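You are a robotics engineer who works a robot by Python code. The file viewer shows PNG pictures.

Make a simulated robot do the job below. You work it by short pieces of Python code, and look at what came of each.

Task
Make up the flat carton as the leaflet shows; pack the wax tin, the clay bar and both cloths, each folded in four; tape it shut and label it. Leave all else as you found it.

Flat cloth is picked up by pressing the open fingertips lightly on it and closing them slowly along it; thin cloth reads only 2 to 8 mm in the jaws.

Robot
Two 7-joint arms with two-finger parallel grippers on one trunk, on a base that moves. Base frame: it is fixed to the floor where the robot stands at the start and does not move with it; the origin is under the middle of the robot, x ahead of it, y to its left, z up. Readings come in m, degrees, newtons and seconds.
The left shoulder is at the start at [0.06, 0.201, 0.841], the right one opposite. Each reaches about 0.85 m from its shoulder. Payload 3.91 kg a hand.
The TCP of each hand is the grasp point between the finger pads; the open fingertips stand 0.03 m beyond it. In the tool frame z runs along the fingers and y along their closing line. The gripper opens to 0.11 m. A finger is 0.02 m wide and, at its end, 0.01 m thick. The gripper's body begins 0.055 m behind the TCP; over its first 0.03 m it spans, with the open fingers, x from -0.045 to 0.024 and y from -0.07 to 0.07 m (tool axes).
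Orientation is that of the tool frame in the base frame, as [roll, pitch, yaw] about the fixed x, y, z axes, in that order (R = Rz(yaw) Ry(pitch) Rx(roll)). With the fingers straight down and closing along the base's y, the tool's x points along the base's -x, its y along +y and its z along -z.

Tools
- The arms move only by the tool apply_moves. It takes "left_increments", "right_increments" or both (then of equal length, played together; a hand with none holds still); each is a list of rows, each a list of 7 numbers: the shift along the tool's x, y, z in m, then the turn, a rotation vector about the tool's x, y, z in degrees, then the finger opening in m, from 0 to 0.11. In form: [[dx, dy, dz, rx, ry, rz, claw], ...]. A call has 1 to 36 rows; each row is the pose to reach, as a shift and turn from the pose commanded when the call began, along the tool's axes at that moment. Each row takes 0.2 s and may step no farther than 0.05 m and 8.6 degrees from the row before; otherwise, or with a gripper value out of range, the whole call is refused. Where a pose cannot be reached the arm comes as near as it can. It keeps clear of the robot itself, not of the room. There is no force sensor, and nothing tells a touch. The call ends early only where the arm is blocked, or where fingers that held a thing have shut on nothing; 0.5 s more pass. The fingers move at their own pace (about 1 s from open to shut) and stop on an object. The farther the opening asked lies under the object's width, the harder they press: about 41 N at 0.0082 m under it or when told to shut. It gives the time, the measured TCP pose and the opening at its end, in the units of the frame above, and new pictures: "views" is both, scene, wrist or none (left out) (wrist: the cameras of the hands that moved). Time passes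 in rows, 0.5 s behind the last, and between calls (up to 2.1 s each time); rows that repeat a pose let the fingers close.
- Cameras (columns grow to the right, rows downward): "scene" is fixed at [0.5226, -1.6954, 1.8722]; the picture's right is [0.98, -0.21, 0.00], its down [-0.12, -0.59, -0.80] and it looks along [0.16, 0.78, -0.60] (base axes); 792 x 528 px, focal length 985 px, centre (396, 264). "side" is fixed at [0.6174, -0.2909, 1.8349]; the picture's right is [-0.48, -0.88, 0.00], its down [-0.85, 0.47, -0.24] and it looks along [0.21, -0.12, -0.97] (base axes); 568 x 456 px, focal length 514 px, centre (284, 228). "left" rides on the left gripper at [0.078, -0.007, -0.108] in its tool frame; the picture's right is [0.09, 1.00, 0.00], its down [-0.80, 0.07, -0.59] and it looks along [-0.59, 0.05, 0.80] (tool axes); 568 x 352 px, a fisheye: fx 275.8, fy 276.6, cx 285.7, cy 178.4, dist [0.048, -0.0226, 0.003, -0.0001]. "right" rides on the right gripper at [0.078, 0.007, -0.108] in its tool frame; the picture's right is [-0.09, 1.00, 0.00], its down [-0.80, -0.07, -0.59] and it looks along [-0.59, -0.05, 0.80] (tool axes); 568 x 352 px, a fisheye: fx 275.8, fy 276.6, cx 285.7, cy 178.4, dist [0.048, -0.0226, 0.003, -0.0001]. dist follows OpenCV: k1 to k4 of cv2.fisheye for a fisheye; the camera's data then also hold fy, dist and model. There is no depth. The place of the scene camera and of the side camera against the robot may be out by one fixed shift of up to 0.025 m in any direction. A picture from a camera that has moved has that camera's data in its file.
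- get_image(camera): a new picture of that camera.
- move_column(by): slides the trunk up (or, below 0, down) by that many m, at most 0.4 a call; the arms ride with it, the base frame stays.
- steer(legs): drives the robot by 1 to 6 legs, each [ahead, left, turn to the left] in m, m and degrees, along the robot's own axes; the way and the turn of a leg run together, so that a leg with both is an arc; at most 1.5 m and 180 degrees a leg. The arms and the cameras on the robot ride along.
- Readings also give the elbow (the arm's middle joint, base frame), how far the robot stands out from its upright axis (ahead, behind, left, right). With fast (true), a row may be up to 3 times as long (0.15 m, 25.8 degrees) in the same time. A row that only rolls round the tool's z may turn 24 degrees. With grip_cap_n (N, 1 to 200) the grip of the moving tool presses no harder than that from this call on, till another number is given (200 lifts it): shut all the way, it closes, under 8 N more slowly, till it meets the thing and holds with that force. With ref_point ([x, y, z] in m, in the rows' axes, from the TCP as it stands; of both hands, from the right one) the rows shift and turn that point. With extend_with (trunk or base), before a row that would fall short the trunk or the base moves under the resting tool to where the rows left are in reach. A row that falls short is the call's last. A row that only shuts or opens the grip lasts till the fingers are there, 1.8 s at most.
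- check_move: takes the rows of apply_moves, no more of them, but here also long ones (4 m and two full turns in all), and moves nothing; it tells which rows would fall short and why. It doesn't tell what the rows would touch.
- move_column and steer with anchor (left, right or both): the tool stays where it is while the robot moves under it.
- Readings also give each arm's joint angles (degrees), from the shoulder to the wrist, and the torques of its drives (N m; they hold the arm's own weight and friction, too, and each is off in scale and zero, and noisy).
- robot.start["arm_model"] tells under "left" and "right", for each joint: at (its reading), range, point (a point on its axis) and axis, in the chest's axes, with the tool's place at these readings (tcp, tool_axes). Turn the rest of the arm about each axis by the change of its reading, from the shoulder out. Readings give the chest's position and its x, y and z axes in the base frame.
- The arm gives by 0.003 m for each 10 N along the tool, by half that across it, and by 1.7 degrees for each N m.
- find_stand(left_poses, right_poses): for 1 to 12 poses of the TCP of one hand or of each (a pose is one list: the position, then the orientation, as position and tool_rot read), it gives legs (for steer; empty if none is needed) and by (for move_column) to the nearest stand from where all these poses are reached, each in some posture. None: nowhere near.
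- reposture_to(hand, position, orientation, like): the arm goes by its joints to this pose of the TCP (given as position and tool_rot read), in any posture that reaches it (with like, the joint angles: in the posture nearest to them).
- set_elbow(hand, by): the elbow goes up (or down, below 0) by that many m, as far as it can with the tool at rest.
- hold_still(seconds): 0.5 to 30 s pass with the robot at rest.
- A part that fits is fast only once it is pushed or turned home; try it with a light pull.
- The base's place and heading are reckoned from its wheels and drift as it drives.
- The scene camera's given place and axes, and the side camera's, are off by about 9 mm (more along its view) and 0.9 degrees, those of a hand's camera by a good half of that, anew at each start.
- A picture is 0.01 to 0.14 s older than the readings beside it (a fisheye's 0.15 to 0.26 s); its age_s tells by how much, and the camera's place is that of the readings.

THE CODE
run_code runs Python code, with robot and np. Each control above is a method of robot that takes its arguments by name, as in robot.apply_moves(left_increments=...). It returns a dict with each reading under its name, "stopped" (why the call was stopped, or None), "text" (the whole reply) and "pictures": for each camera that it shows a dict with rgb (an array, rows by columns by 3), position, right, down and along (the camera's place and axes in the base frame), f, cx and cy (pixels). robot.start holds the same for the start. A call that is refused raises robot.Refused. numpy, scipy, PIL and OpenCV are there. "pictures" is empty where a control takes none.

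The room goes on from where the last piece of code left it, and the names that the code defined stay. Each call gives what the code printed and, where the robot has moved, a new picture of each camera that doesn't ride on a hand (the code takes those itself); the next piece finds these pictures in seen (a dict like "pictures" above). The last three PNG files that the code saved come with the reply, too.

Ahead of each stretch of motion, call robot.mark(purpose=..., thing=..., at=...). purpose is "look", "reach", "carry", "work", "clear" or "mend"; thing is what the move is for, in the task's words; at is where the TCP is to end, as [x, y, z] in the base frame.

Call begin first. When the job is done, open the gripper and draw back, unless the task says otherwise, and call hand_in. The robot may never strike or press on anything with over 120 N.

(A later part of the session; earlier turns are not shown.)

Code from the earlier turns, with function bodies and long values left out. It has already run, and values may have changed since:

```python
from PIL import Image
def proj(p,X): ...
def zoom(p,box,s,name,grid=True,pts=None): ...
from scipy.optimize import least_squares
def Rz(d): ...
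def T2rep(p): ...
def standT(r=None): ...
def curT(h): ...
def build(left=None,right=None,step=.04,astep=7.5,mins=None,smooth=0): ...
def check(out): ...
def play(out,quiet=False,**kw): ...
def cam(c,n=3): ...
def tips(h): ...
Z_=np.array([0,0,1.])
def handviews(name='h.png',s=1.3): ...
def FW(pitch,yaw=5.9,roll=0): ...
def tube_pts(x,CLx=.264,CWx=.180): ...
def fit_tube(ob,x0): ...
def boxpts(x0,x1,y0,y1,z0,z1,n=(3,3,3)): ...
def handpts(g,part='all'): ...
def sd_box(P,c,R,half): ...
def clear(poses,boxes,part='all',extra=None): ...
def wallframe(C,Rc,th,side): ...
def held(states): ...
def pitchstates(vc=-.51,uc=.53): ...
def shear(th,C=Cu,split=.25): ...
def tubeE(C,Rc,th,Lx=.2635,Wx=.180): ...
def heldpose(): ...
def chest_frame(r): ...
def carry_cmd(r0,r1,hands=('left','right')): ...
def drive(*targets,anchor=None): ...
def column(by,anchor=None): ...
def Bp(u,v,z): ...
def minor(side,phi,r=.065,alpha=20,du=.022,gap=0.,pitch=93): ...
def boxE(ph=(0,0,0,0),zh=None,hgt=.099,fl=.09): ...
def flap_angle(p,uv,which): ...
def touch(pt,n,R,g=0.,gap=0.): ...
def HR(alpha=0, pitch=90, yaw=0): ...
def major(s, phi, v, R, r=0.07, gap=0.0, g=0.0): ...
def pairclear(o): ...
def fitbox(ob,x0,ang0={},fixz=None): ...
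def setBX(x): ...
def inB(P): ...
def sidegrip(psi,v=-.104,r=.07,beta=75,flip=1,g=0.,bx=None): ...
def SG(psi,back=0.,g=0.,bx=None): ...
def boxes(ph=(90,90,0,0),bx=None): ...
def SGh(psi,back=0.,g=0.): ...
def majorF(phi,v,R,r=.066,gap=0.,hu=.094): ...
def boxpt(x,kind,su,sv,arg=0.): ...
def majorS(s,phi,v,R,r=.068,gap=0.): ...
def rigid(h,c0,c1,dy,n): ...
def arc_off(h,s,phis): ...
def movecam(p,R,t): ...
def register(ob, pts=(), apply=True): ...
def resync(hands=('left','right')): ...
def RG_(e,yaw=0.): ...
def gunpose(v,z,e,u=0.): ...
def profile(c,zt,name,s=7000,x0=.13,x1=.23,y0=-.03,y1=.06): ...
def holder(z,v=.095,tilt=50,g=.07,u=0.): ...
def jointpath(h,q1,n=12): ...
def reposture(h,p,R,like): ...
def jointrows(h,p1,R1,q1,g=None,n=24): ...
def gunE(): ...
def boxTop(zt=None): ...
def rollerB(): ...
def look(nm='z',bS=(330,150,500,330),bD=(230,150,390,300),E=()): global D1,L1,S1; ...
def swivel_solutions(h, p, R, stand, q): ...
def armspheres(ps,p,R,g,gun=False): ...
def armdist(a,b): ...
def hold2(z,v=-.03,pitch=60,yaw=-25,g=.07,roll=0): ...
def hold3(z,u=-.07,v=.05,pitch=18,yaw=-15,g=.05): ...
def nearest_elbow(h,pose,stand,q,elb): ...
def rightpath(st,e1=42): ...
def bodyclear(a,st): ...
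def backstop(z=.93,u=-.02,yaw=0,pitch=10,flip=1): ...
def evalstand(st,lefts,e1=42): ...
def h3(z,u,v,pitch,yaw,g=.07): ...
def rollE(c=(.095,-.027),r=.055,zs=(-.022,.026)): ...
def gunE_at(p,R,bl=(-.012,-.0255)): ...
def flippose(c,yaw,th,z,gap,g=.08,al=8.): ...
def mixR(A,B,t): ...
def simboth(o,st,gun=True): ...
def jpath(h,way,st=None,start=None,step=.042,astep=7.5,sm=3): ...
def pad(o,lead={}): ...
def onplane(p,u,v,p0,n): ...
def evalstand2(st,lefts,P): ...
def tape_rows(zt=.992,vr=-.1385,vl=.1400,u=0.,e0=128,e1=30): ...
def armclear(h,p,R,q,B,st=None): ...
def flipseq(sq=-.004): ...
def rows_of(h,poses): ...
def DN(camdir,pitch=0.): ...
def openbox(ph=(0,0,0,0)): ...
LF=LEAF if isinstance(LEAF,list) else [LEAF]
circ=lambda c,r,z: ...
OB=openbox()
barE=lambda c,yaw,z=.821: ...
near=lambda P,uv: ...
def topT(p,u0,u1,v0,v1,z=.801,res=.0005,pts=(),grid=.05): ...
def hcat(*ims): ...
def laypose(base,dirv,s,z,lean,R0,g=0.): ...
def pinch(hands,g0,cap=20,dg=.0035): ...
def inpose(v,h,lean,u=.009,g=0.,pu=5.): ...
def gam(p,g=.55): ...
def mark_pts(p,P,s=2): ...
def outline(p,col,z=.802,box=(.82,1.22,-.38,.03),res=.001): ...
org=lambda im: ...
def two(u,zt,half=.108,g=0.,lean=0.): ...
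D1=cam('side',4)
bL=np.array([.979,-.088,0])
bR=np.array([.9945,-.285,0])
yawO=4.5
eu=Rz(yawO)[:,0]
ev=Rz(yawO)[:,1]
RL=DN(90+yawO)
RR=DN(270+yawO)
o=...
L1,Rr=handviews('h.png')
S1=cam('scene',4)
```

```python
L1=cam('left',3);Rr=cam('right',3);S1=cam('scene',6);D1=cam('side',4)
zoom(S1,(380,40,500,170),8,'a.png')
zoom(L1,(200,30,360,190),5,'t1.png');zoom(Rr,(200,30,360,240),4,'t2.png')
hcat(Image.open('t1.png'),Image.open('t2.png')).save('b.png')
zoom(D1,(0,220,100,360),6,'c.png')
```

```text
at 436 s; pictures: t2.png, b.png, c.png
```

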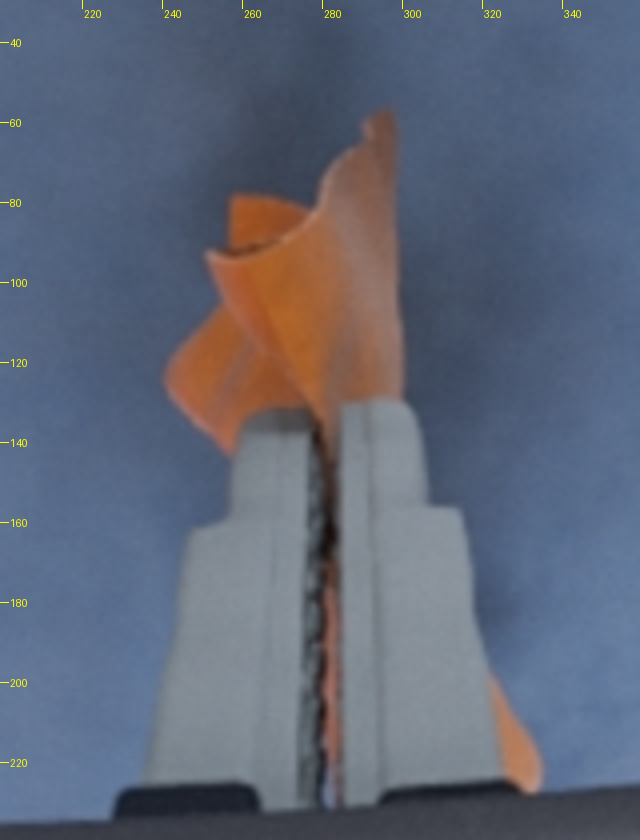

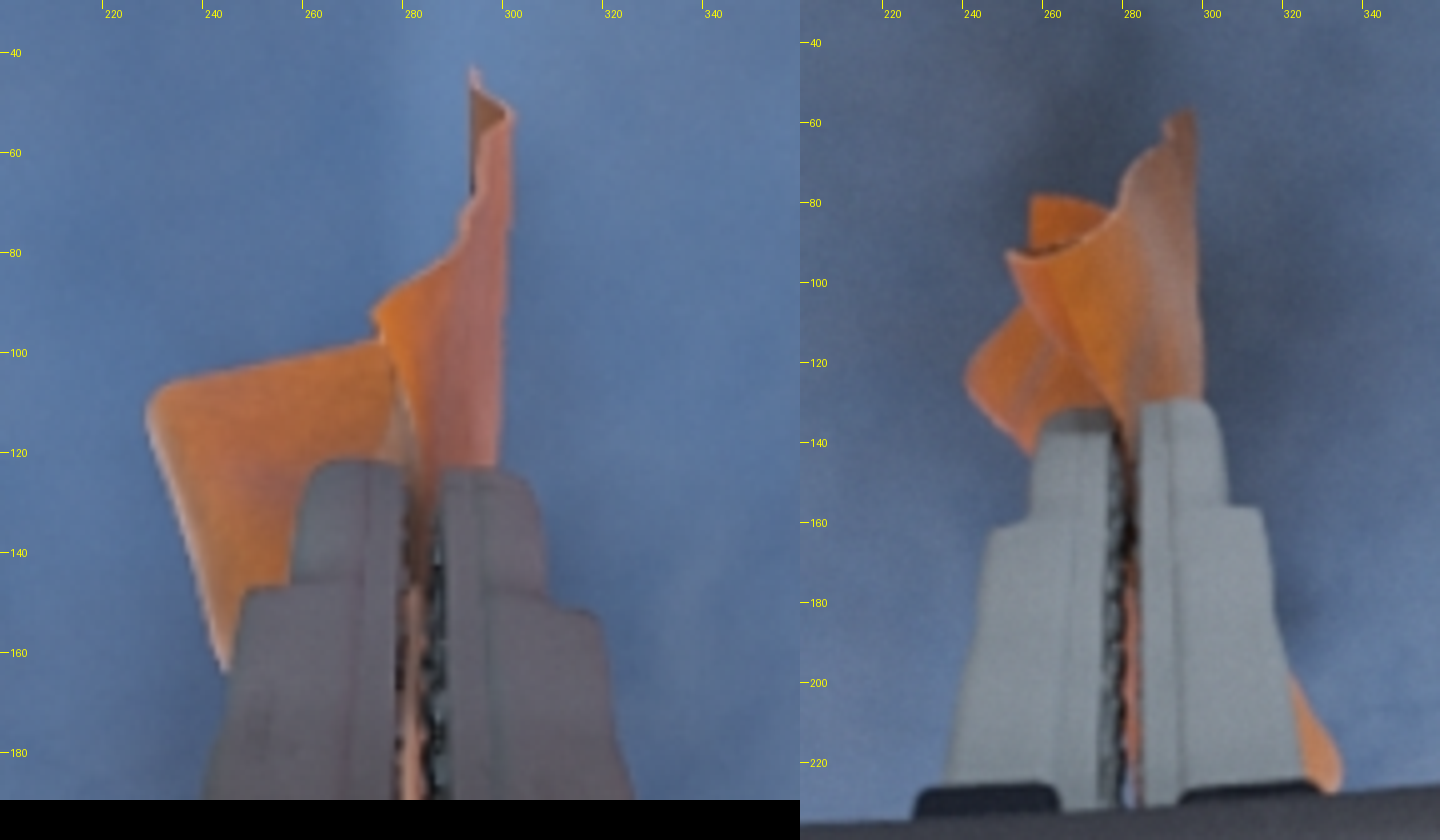

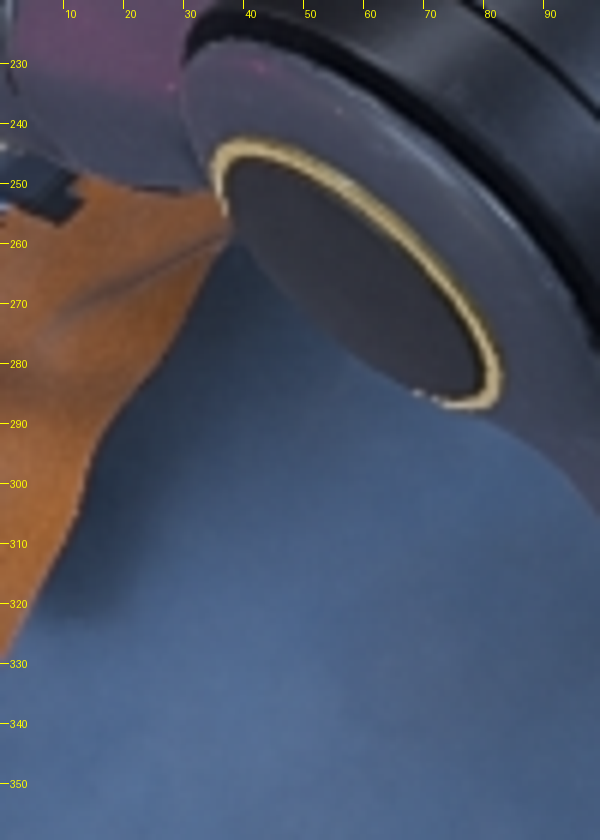

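```python
zoom(S1,(380,40,500,170),6,'t1.png')
o=build(left=[(bL-ev*.002+Z_*.97,RL,0.)],right=[(bR+ev*.002+Z_*.97,RR,0.)],step=.003)
robot.mark(purpose='mend',thing='orange cloth',at=list(T2rep(o['right'][-1][0])))
r=play(o)
S1=cam('scene',4);zoom(S1,(380,40,500,170),6,'t2.png');hcat(Image.open('t1.png'),Image.open('t2.png')).save('a.png')
L1,Rr=handviews('h.png')
```

```text
t 436.4 stopped None stand [ 0.397 -0.183 -0.339  1.14 ]
  left [ 0.9774 -0.0891  0.9711] dev [-0.0017  0.0008  0.0011] 0.4 g 0.0026 q [-28  60 -30  71   6  57 -78] tq [-6.84, -15.0, -1.28, -6.07, -0.22, -0.01, 0.15]
  right [ 0.9925 -0.2837  0.9708] dev [-0.0019 -0.0007  0.0008] 0.4 g 0.0023 q [ -8  59   7  66 -29  63 -68] tq [-6.21, -17.65, 2.27, -6.05, -0.11, 0.08, 0.04]
at 437 s; pictures: scene, side, t2.png, a.png, h.png
```

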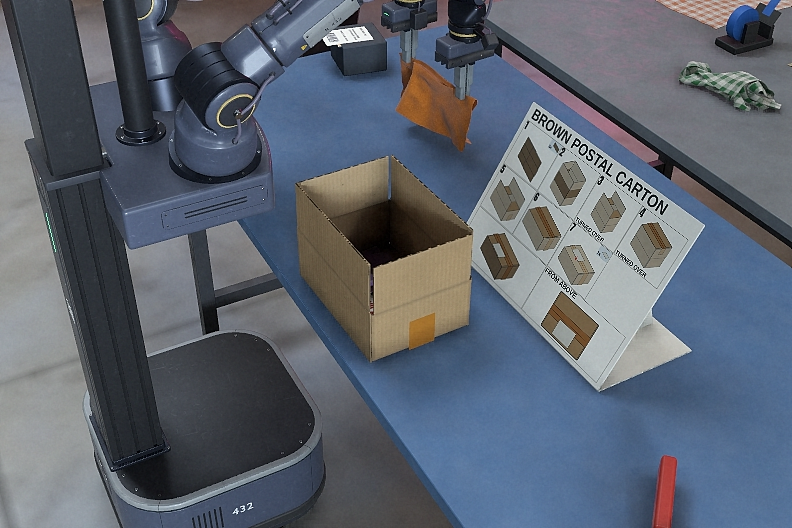

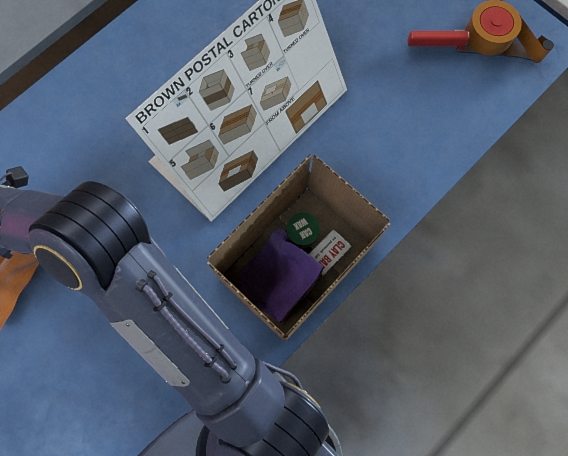

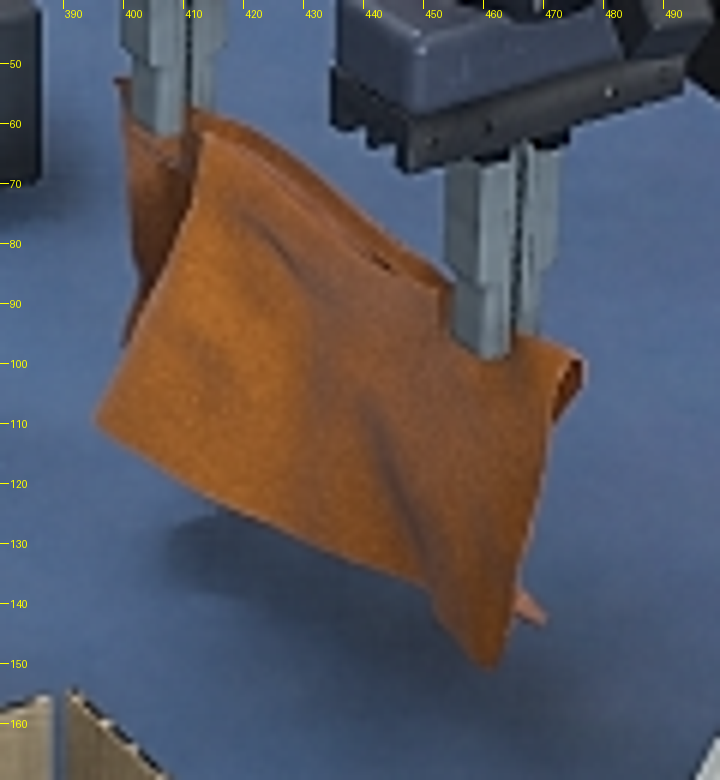

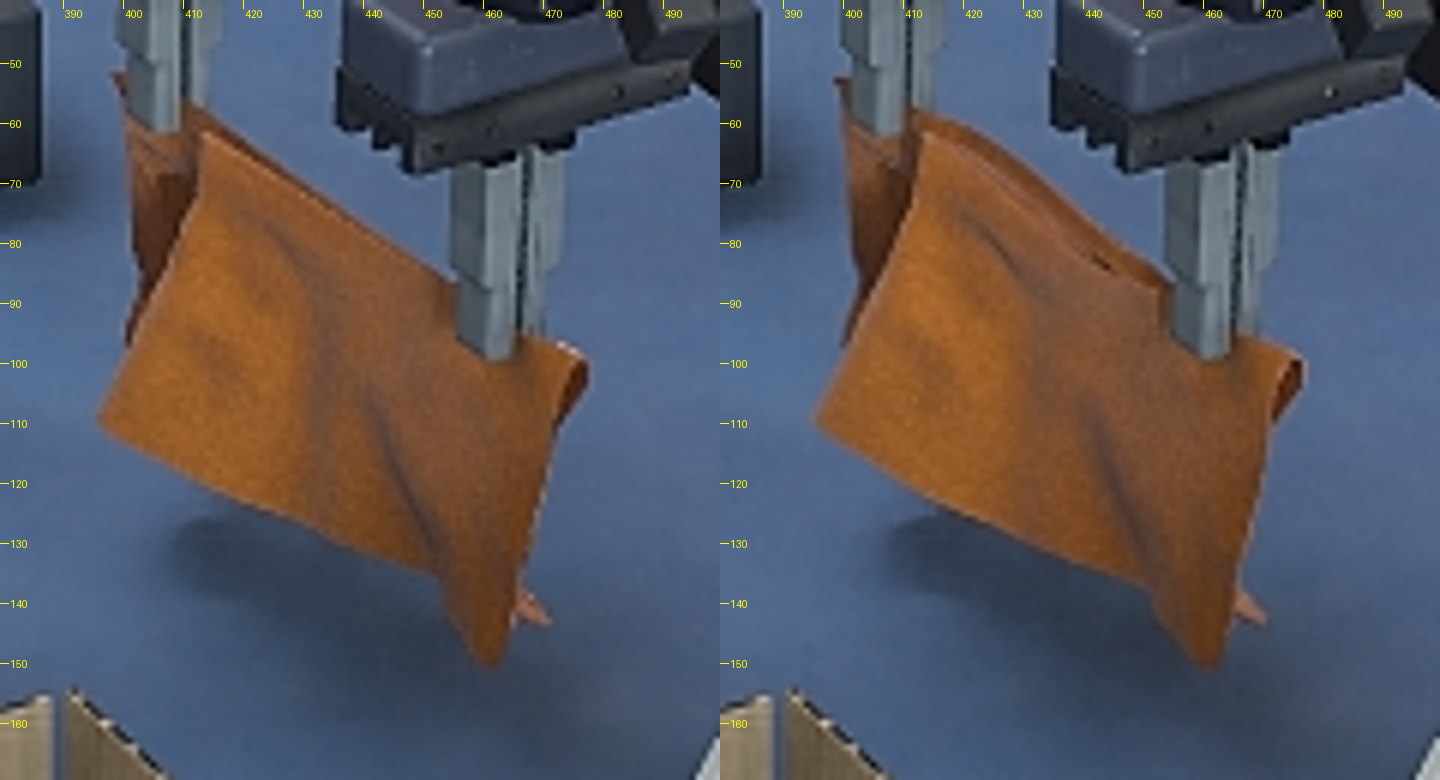

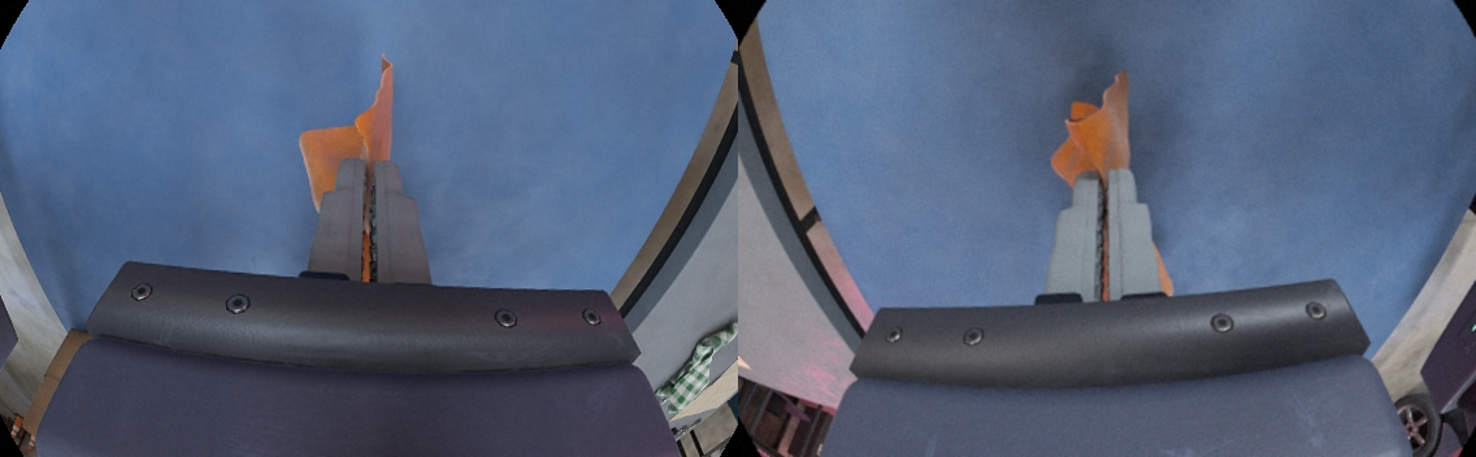

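```python
L1=cam('left',3);Rr=cam('right',3);S1=cam('scene',6);D1=cam('side',4)
def tri2(obs):
    s=least_squares(lambda X:np.concatenate([proj(p,X)[0]-np.array(uv) for p,uv in obs]),np.array([.98,-.18,.88]))
    return s.x.round(3),s.fun.round(1)
im=[]
zoom(L1,(200,30,360,190),4,'t1.png');a=Image.open('t1.png').copy()
zoom(Rr,(200,30,360,240),4,'t1.png');b=Image.open('t1.png').copy()
hcat(a,b).save('b.png')
zoom(S1,(385,45,485,160),9,'a.png')
print(tri2([(S1,(395.5,109.5)),(L1,(231,103))]))
print(tri2([(S1,(400.5,97)),(L1,(295,42))]))
print(tri2([(S1,(461,151)),(Rr,(298,54))]))
print(tri2([(S1,(470,143)),(Rr,(257,78))]))
print(tri2([(S1,(399,53)),(L1,(274,90))]))
print(tri2([(S1,(476,100)),(Rr,(252,93))]))
print(tips('left') if callable(tips) else '')
```

```text
(array([ 0.935, -0.111,  0.844]), array([-0.2,  0. ,  0.1,  0. ]))
(array([ 0.982, -0.051,  0.835]), array([ 1.1, -0.1, -0.3, -0.2]))
(array([ 0.98 , -0.312,  0.835]), array([0.2, 0. , 0.1, 0. ]))
(array([ 1.017, -0.29 ,  0.832]), array([0.8, 0.1, 0.3, 0.2]))
(array([ 0.97 , -0.061,  0.947]), array([-0.1,  0. ,  0. ,  0. ]))
(array([ 1.007, -0.316,  0.946]), array([0.7, 0.1, 0.1, 0.1]))
[[ 0.977  -0.0991  0.9411]
 [ 0.9755 -0.0792  0.9411]
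 [ 0.968  -0.0998  0.941 ]
 [ 0.9666 -0.0798  0.9411]
 [ 0.9796 -0.0989  0.9411]
 [ 0.9781 -0.079   0.9411]
 [ 0.9886 -0.0982  0.9411]
 [ 0.9871 -0.0783  0.9412]]
at 437 s; pictures: t1.png, b.png, a.png
```

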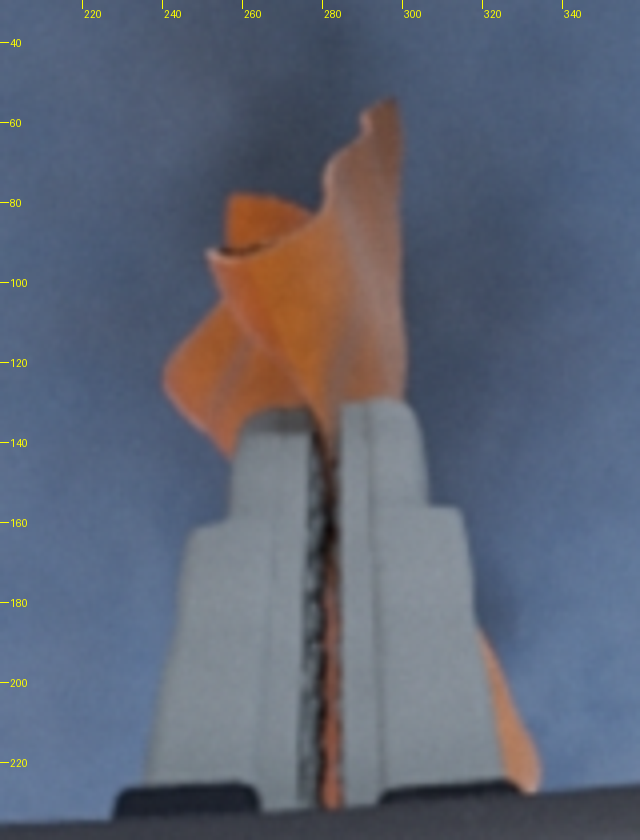

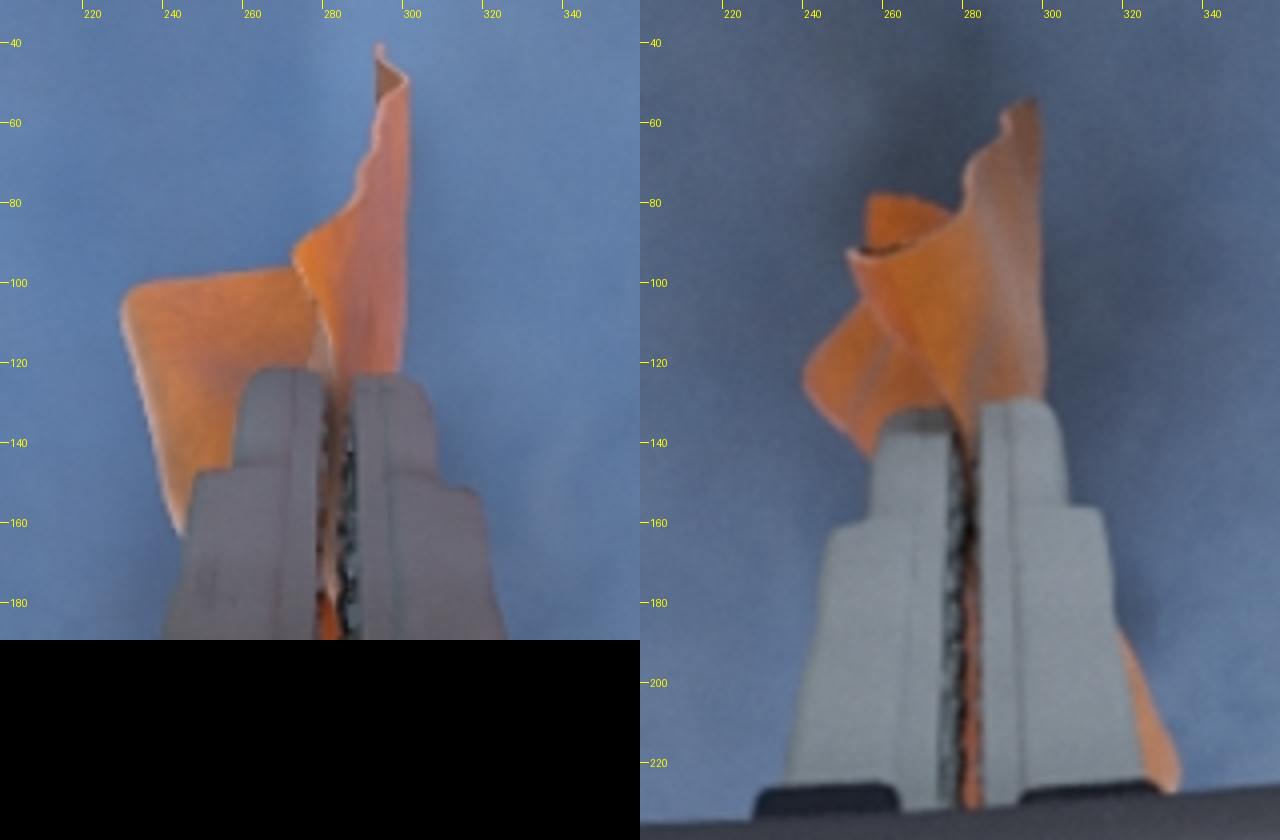

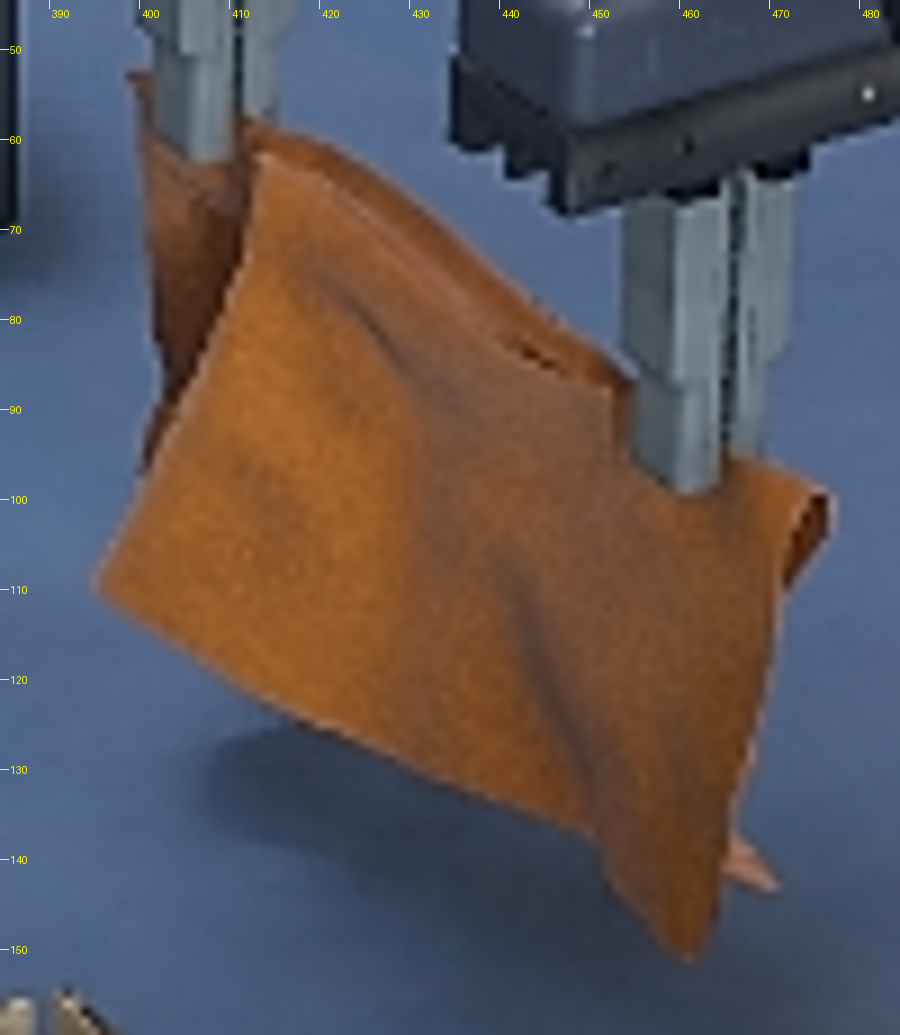

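```python
pl,Rl,_=curT('left');pr,Rr_,_=curT('right')
offs=[Z_*.02-eu*.022,Z_*.035+eu*.022,Z_*.04-eu*.025,Z_*.04+eu*.022,Z_*.04-eu*.022,Z_*.035+ev*.022,Z_*.035-ev*.024,Z_*.03+ev*.022,Z_*.015,Z_*.0]
o={'left':[(pl+d,Rl,0.) for d in offs],'right':[(pr+d,Rr_,0.) for d in offs]}
robot.mark(purpose='mend',thing='orange cloth',at=list(T2rep(pr)))
r=play(o)
L1,Rr=handviews('h.png');S1=cam('scene',4);zoom(S1,(380,40,500,170),7,'a.png')
```

```text
t 439.8 stopped None stand [ 0.397 -0.183 -0.339  1.141]
  left [ 0.9775 -0.09    0.9711] dev [-0.0016  0.      0.0011] 0.5 g 0.0026 q [-28  60 -28  71   5  57 -77] tq [-6.41, -15.79, -0.83, -5.55, -0.1, -0.18, 0.07]
  right [ 0.9927 -0.283   0.9709] dev [-0.0016  0.      0.0009] 0.3 g 0.0023 q [ -8  59   7  66 -29  62 -68] tq [-6.37, -18.79, 2.1, -5.48, -0.13, 0.04, 0.03]
at 441 s; pictures: scene, side, h.png, a.png
```

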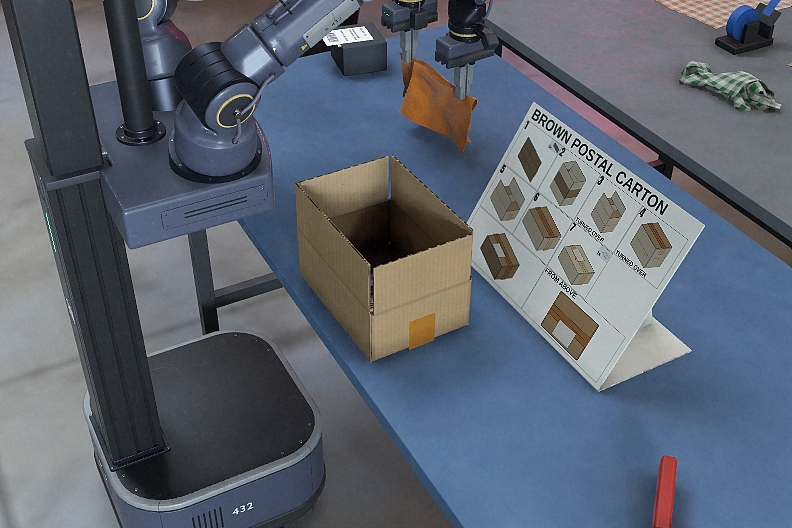

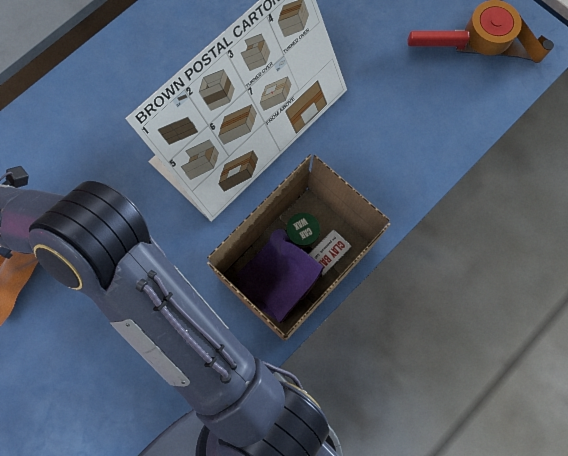

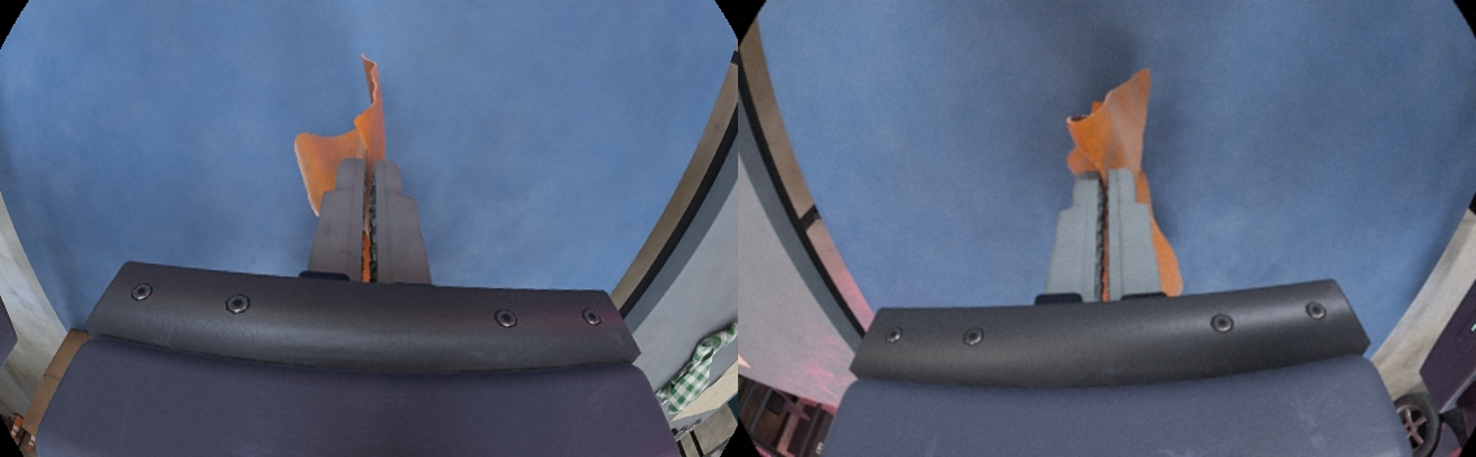

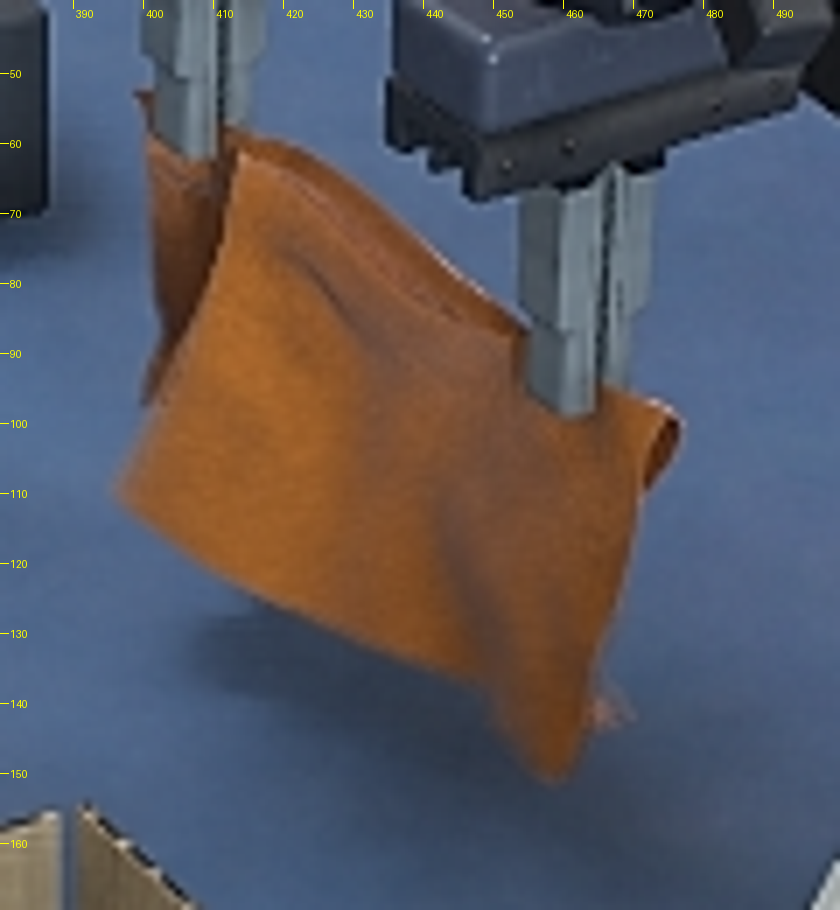

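```python
yawO=2.;eu=Rz(yawO)[:,0];ev=Rz(yawO)[:,1];RL=DN(90+yawO);RR=DN(270+yawO)
cB=np.array([.755,-.18,0]);bL=cB+ev*.0975;bR=cB-ev*.0975
KS=[(0,.945,0),(.008,.926,2),(.036,.912,8),(.085,.886,17),(.127,.85,27),(.153,.824,33),(.161,.815,35)]
o=build(left=[laypose(bL,eu,*k,RL) for k in KS],right=[laypose(bR,eu,*k,RR) for k in KS],step=[.03]+[.016]*6,astep=5)
rr=check(o);simboth(o,standT(),gun=False);print(clear(o['right'],LF+OB))
```

```text
25 rows: every row is in reach
left err 0.0000 mar 24 [[-29.0, 57.0, -28.0, 78.0, 4.0, 53.0, -76.0], [-41.0, 38.0, -28.0, 117.0, -4.0, 34.0, -66.0], [-30.0, 45.0, -20.0, 109.0, -5.0, 40.0, -68.0], [-15.0, 63.0, -12.0, 79.0, -4.0, 64.0, -74.0], [-6.0, 86.0, -8.0, 40.0, -5.0, 91.0, -77.0]] [ -6.  86.  -8.  40.  -5.  91. -77.]
right err 0.0001 mar 19 [[-9.0, 56.0, 6.0, 73.0, -29.0, 59.0, -65.0], [-17.0, 37.0, 3.0, 115.0, -33.0, 40.0, -46.0], [-12.0, 45.0, 4.0, 107.0, -29.0, 46.0, -52.0], [-7.0, 64.0, 6.0, 76.0, -22.0, 68.0, -64.0], [-5.0, 90.0, 4.0, 32.0, -17.0, 96.0, -75.0]] [ -5.  90.   4.  32. -17.  96. -75.]
arms [0.084, 0.084, 0.084, 0.084, 0.084, 0.085, 0.085, 0.085, 0.085, 0.085, 0.085, 0.085, 0.085, 0.085, 0.085, 0.085, 0.085, 0.085, 0.085, 0.085, 0.085, 0.085, 0.085, 0.085, 0.085]
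[0.166 0.169 0.171 0.177 0.168 0.151 0.139 0.132 0.129 0.126 0.129 0.133 0.138 0.147 0.157 0.168 0.18  0.179 0.18  0.179 0.18  0.183 0.187 0.193
 0.199]
at 443 s; pictures: scene, side
```

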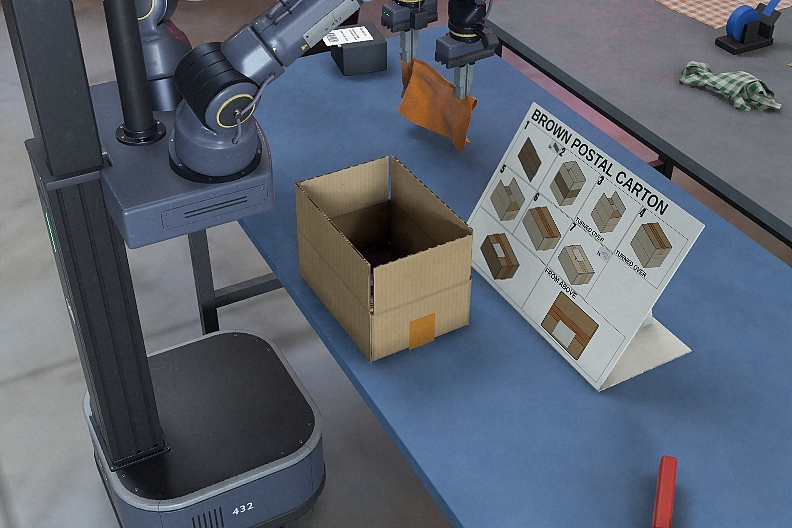

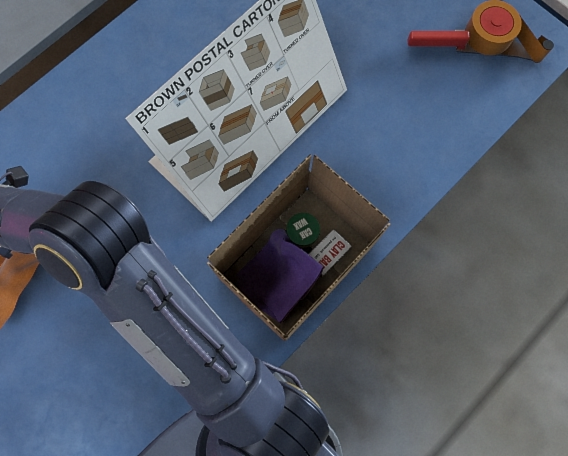

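```python
cB=np.array([.73,-.18,0]);bL=cB+ev*.0975;bR=cB-ev*.0975
pl,_,_=curT('left');pr,_,_=curT('right')
a,b=laypose(bL,eu,0,.945,0,RL),laypose(bR,eu,0,.945,0,RR)
n=12;S_=[(1-np.cos(np.pi*(i+1)/n))/2 for i in range(n)]
R0l,R0r=curT('left')[1],curT('right')[1]
o0={'left':[(pl+(a[0]-pl)*s,mixR(R0l,RL,s),0.) for s in S_],'right':[(pr+(b[0]-pr)*s,mixR(R0r,RR,s),0.) for s in S_]}
robot.mark(purpose='mend',thing='orange cloth',at=list(T2rep(laypose(bR,eu,.161,.815,32,RR)[0])))
rr=check(o0);assert 'every row' in rr['text']
r=play(o0,quiet=True)
KS=[(.008,.926,2),(.036,.912,8),(.085,.886,16),(.127,.85,25),(.153,.824,30),(.161,.815,32)]
o=build(left=[laypose(bL,eu,*k,RL) for k in KS],right=[laypose(bR,eu,*k,RR) for k in KS],step=.016,astep=5)
r=play(o)
L1,Rr=handviews('h.png');S1=cam('scene',4);zoom(S1,(290,70,470,200),6,'a.png');D1=cam('side',3);zoom(D1,(0,280,170,440),5,'b.png')
```

```text
12 rows: every row is in reach
t 450.7 stopped None stand [ 0.397 -0.183 -0.339  1.141]
  left [ 0.9031 -0.0753  0.8404] dev [-0.0003  0.0011 -0.    ] 0.5 g 0.0026 q [-14  80 -22  57   8  79 -82] tq [-6.54, -17.26, -0.89, -4.77, -0.15, 0.58, 0.13]
  right [ 0.9085 -0.2713  0.8401] dev [-0.0017 -0.     -0.0003] 0.2 g 0.0023 q [ -4  81   8  52 -21  84 -70] tq [-6.54, -19.72, 1.8, -4.68, -0.03, 0.73, 0.06]
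at 451 s; pictures: scene, side, h.png, a.png, b.png
```

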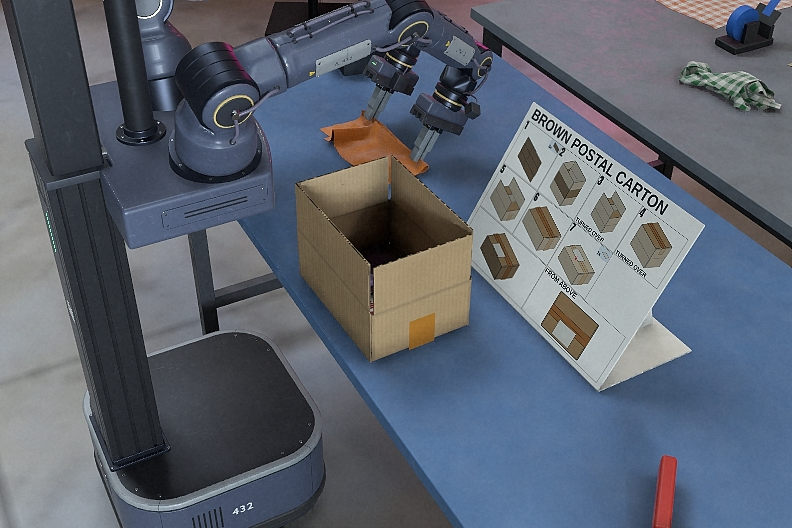

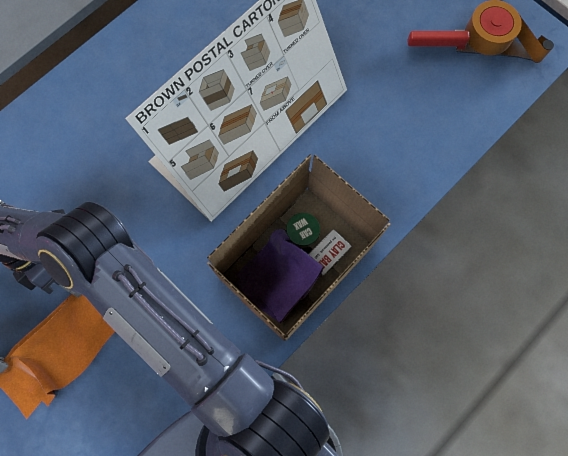

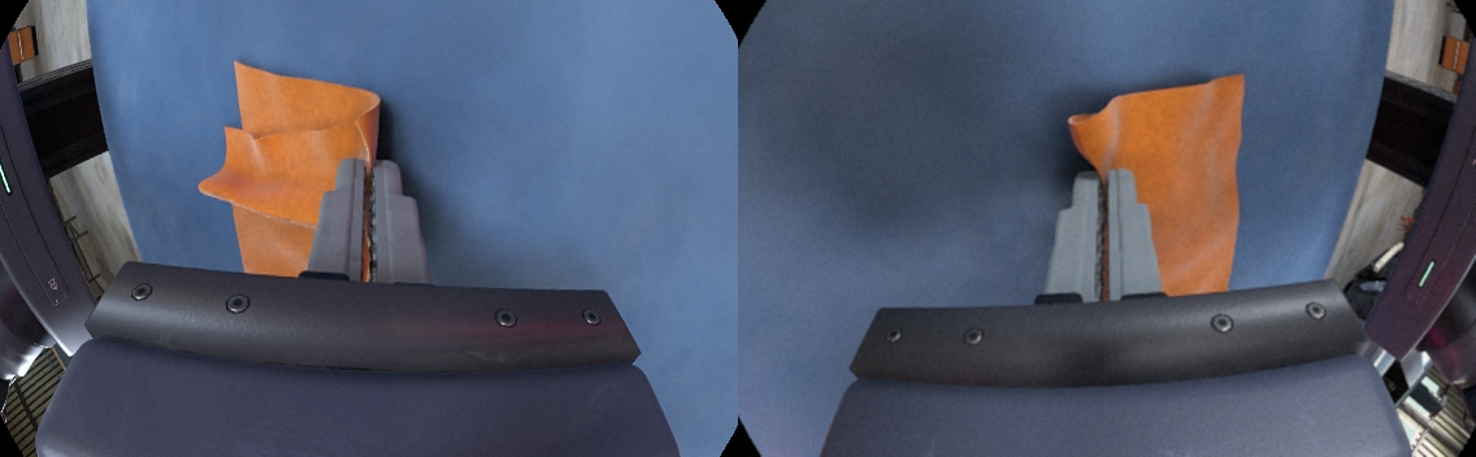

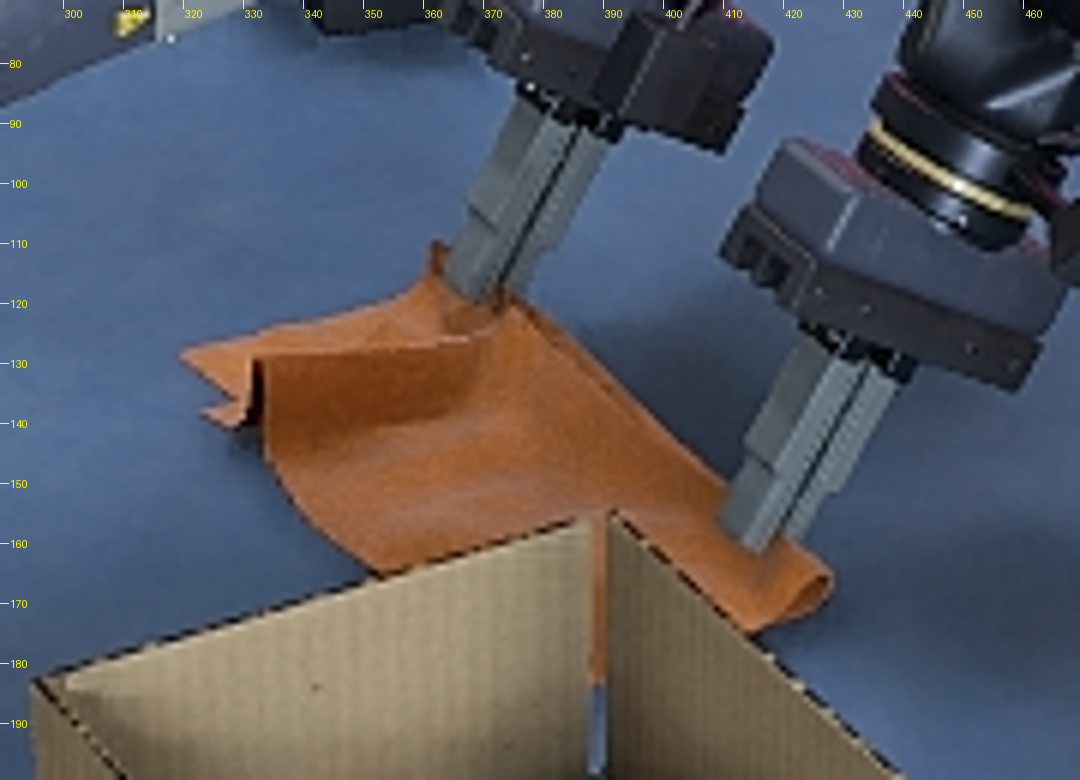

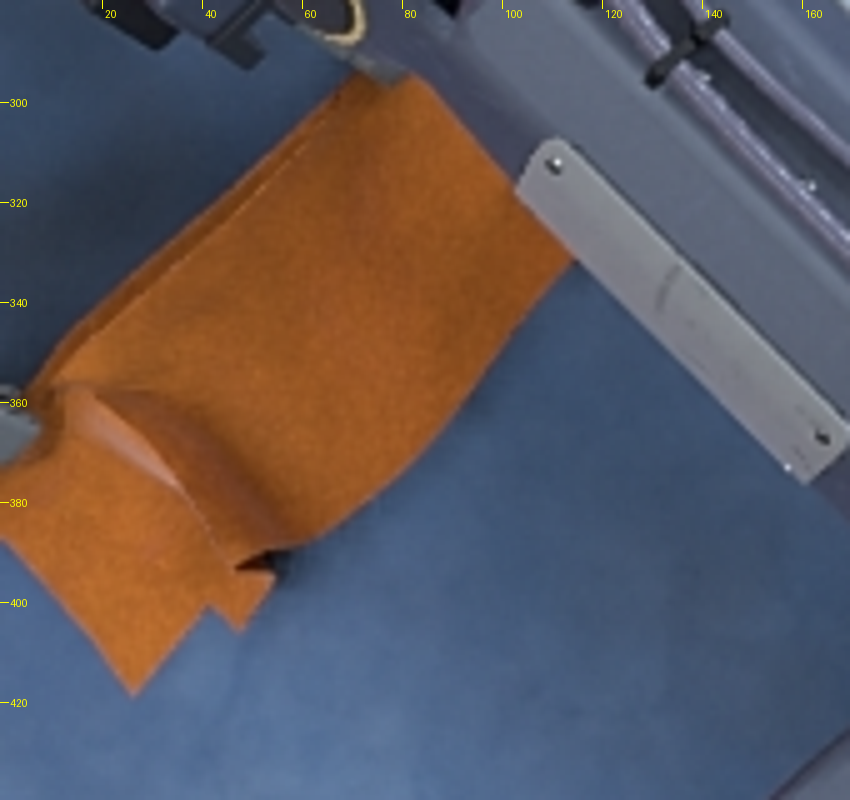

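```python
pl,Rl,_=curT('left');pr,Rr_,_=curT('right')
back=eu*.024+Z_*.016
WL=[(pl+Z_*.001,Rl,.018),(pl+back,Rl,.02),(pl+back+np.array([-.02,.005,.045]),mixR(Rl,RL,.5),.02)]
WR=[(pr+Z_*.001,Rr_,.018),(pr+back,Rr_,.02),(pr+back+np.array([-.02,.0,.045]),mixR(Rr_,RR,.5),.02)]
o=build(left=WL,right=WR,step=[.01,.016,.025],astep=8,mins=[2,1,1])
rr=check(o);assert 'every row' in rr['text']
robot.mark(purpose='clear',thing='orange cloth',at=list(T2rep(o['right'][-1][0])))
r=play(o)
L1,Rr=handviews('h.png');S1=cam('scene',4);zoom(S1,(290,70,470,200),6,'a.png');D1=cam('side',3);zoom(D1,(0,280,170,440),5,'b.png')
```

```text
6 rows: every row is in reach
t 453.2 stopped None stand [ 0.397 -0.183 -0.339  1.141]
  left [ 0.9065 -0.0701  0.9015] dev [-0.0009  0.0004  0.0001] 0.5 g 0.0213 q [-22  64 -25  76   7  61 -82] tq [-6.27, -15.73, -0.53, -5.1, 0.02, 0.26, 0.09]
  right [ 0.9135 -0.2708  0.9016] dev [-0.0007 -0.0004  0.0002] 0.3 g 0.0208 q [ -7  64   7  72 -25  66 -64] tq [-6.05, -17.73, 3.04, -4.64, 0.19, 0.41, -0.01]
at 453 s; pictures: scene, side, h.png, a.png, b.png
```

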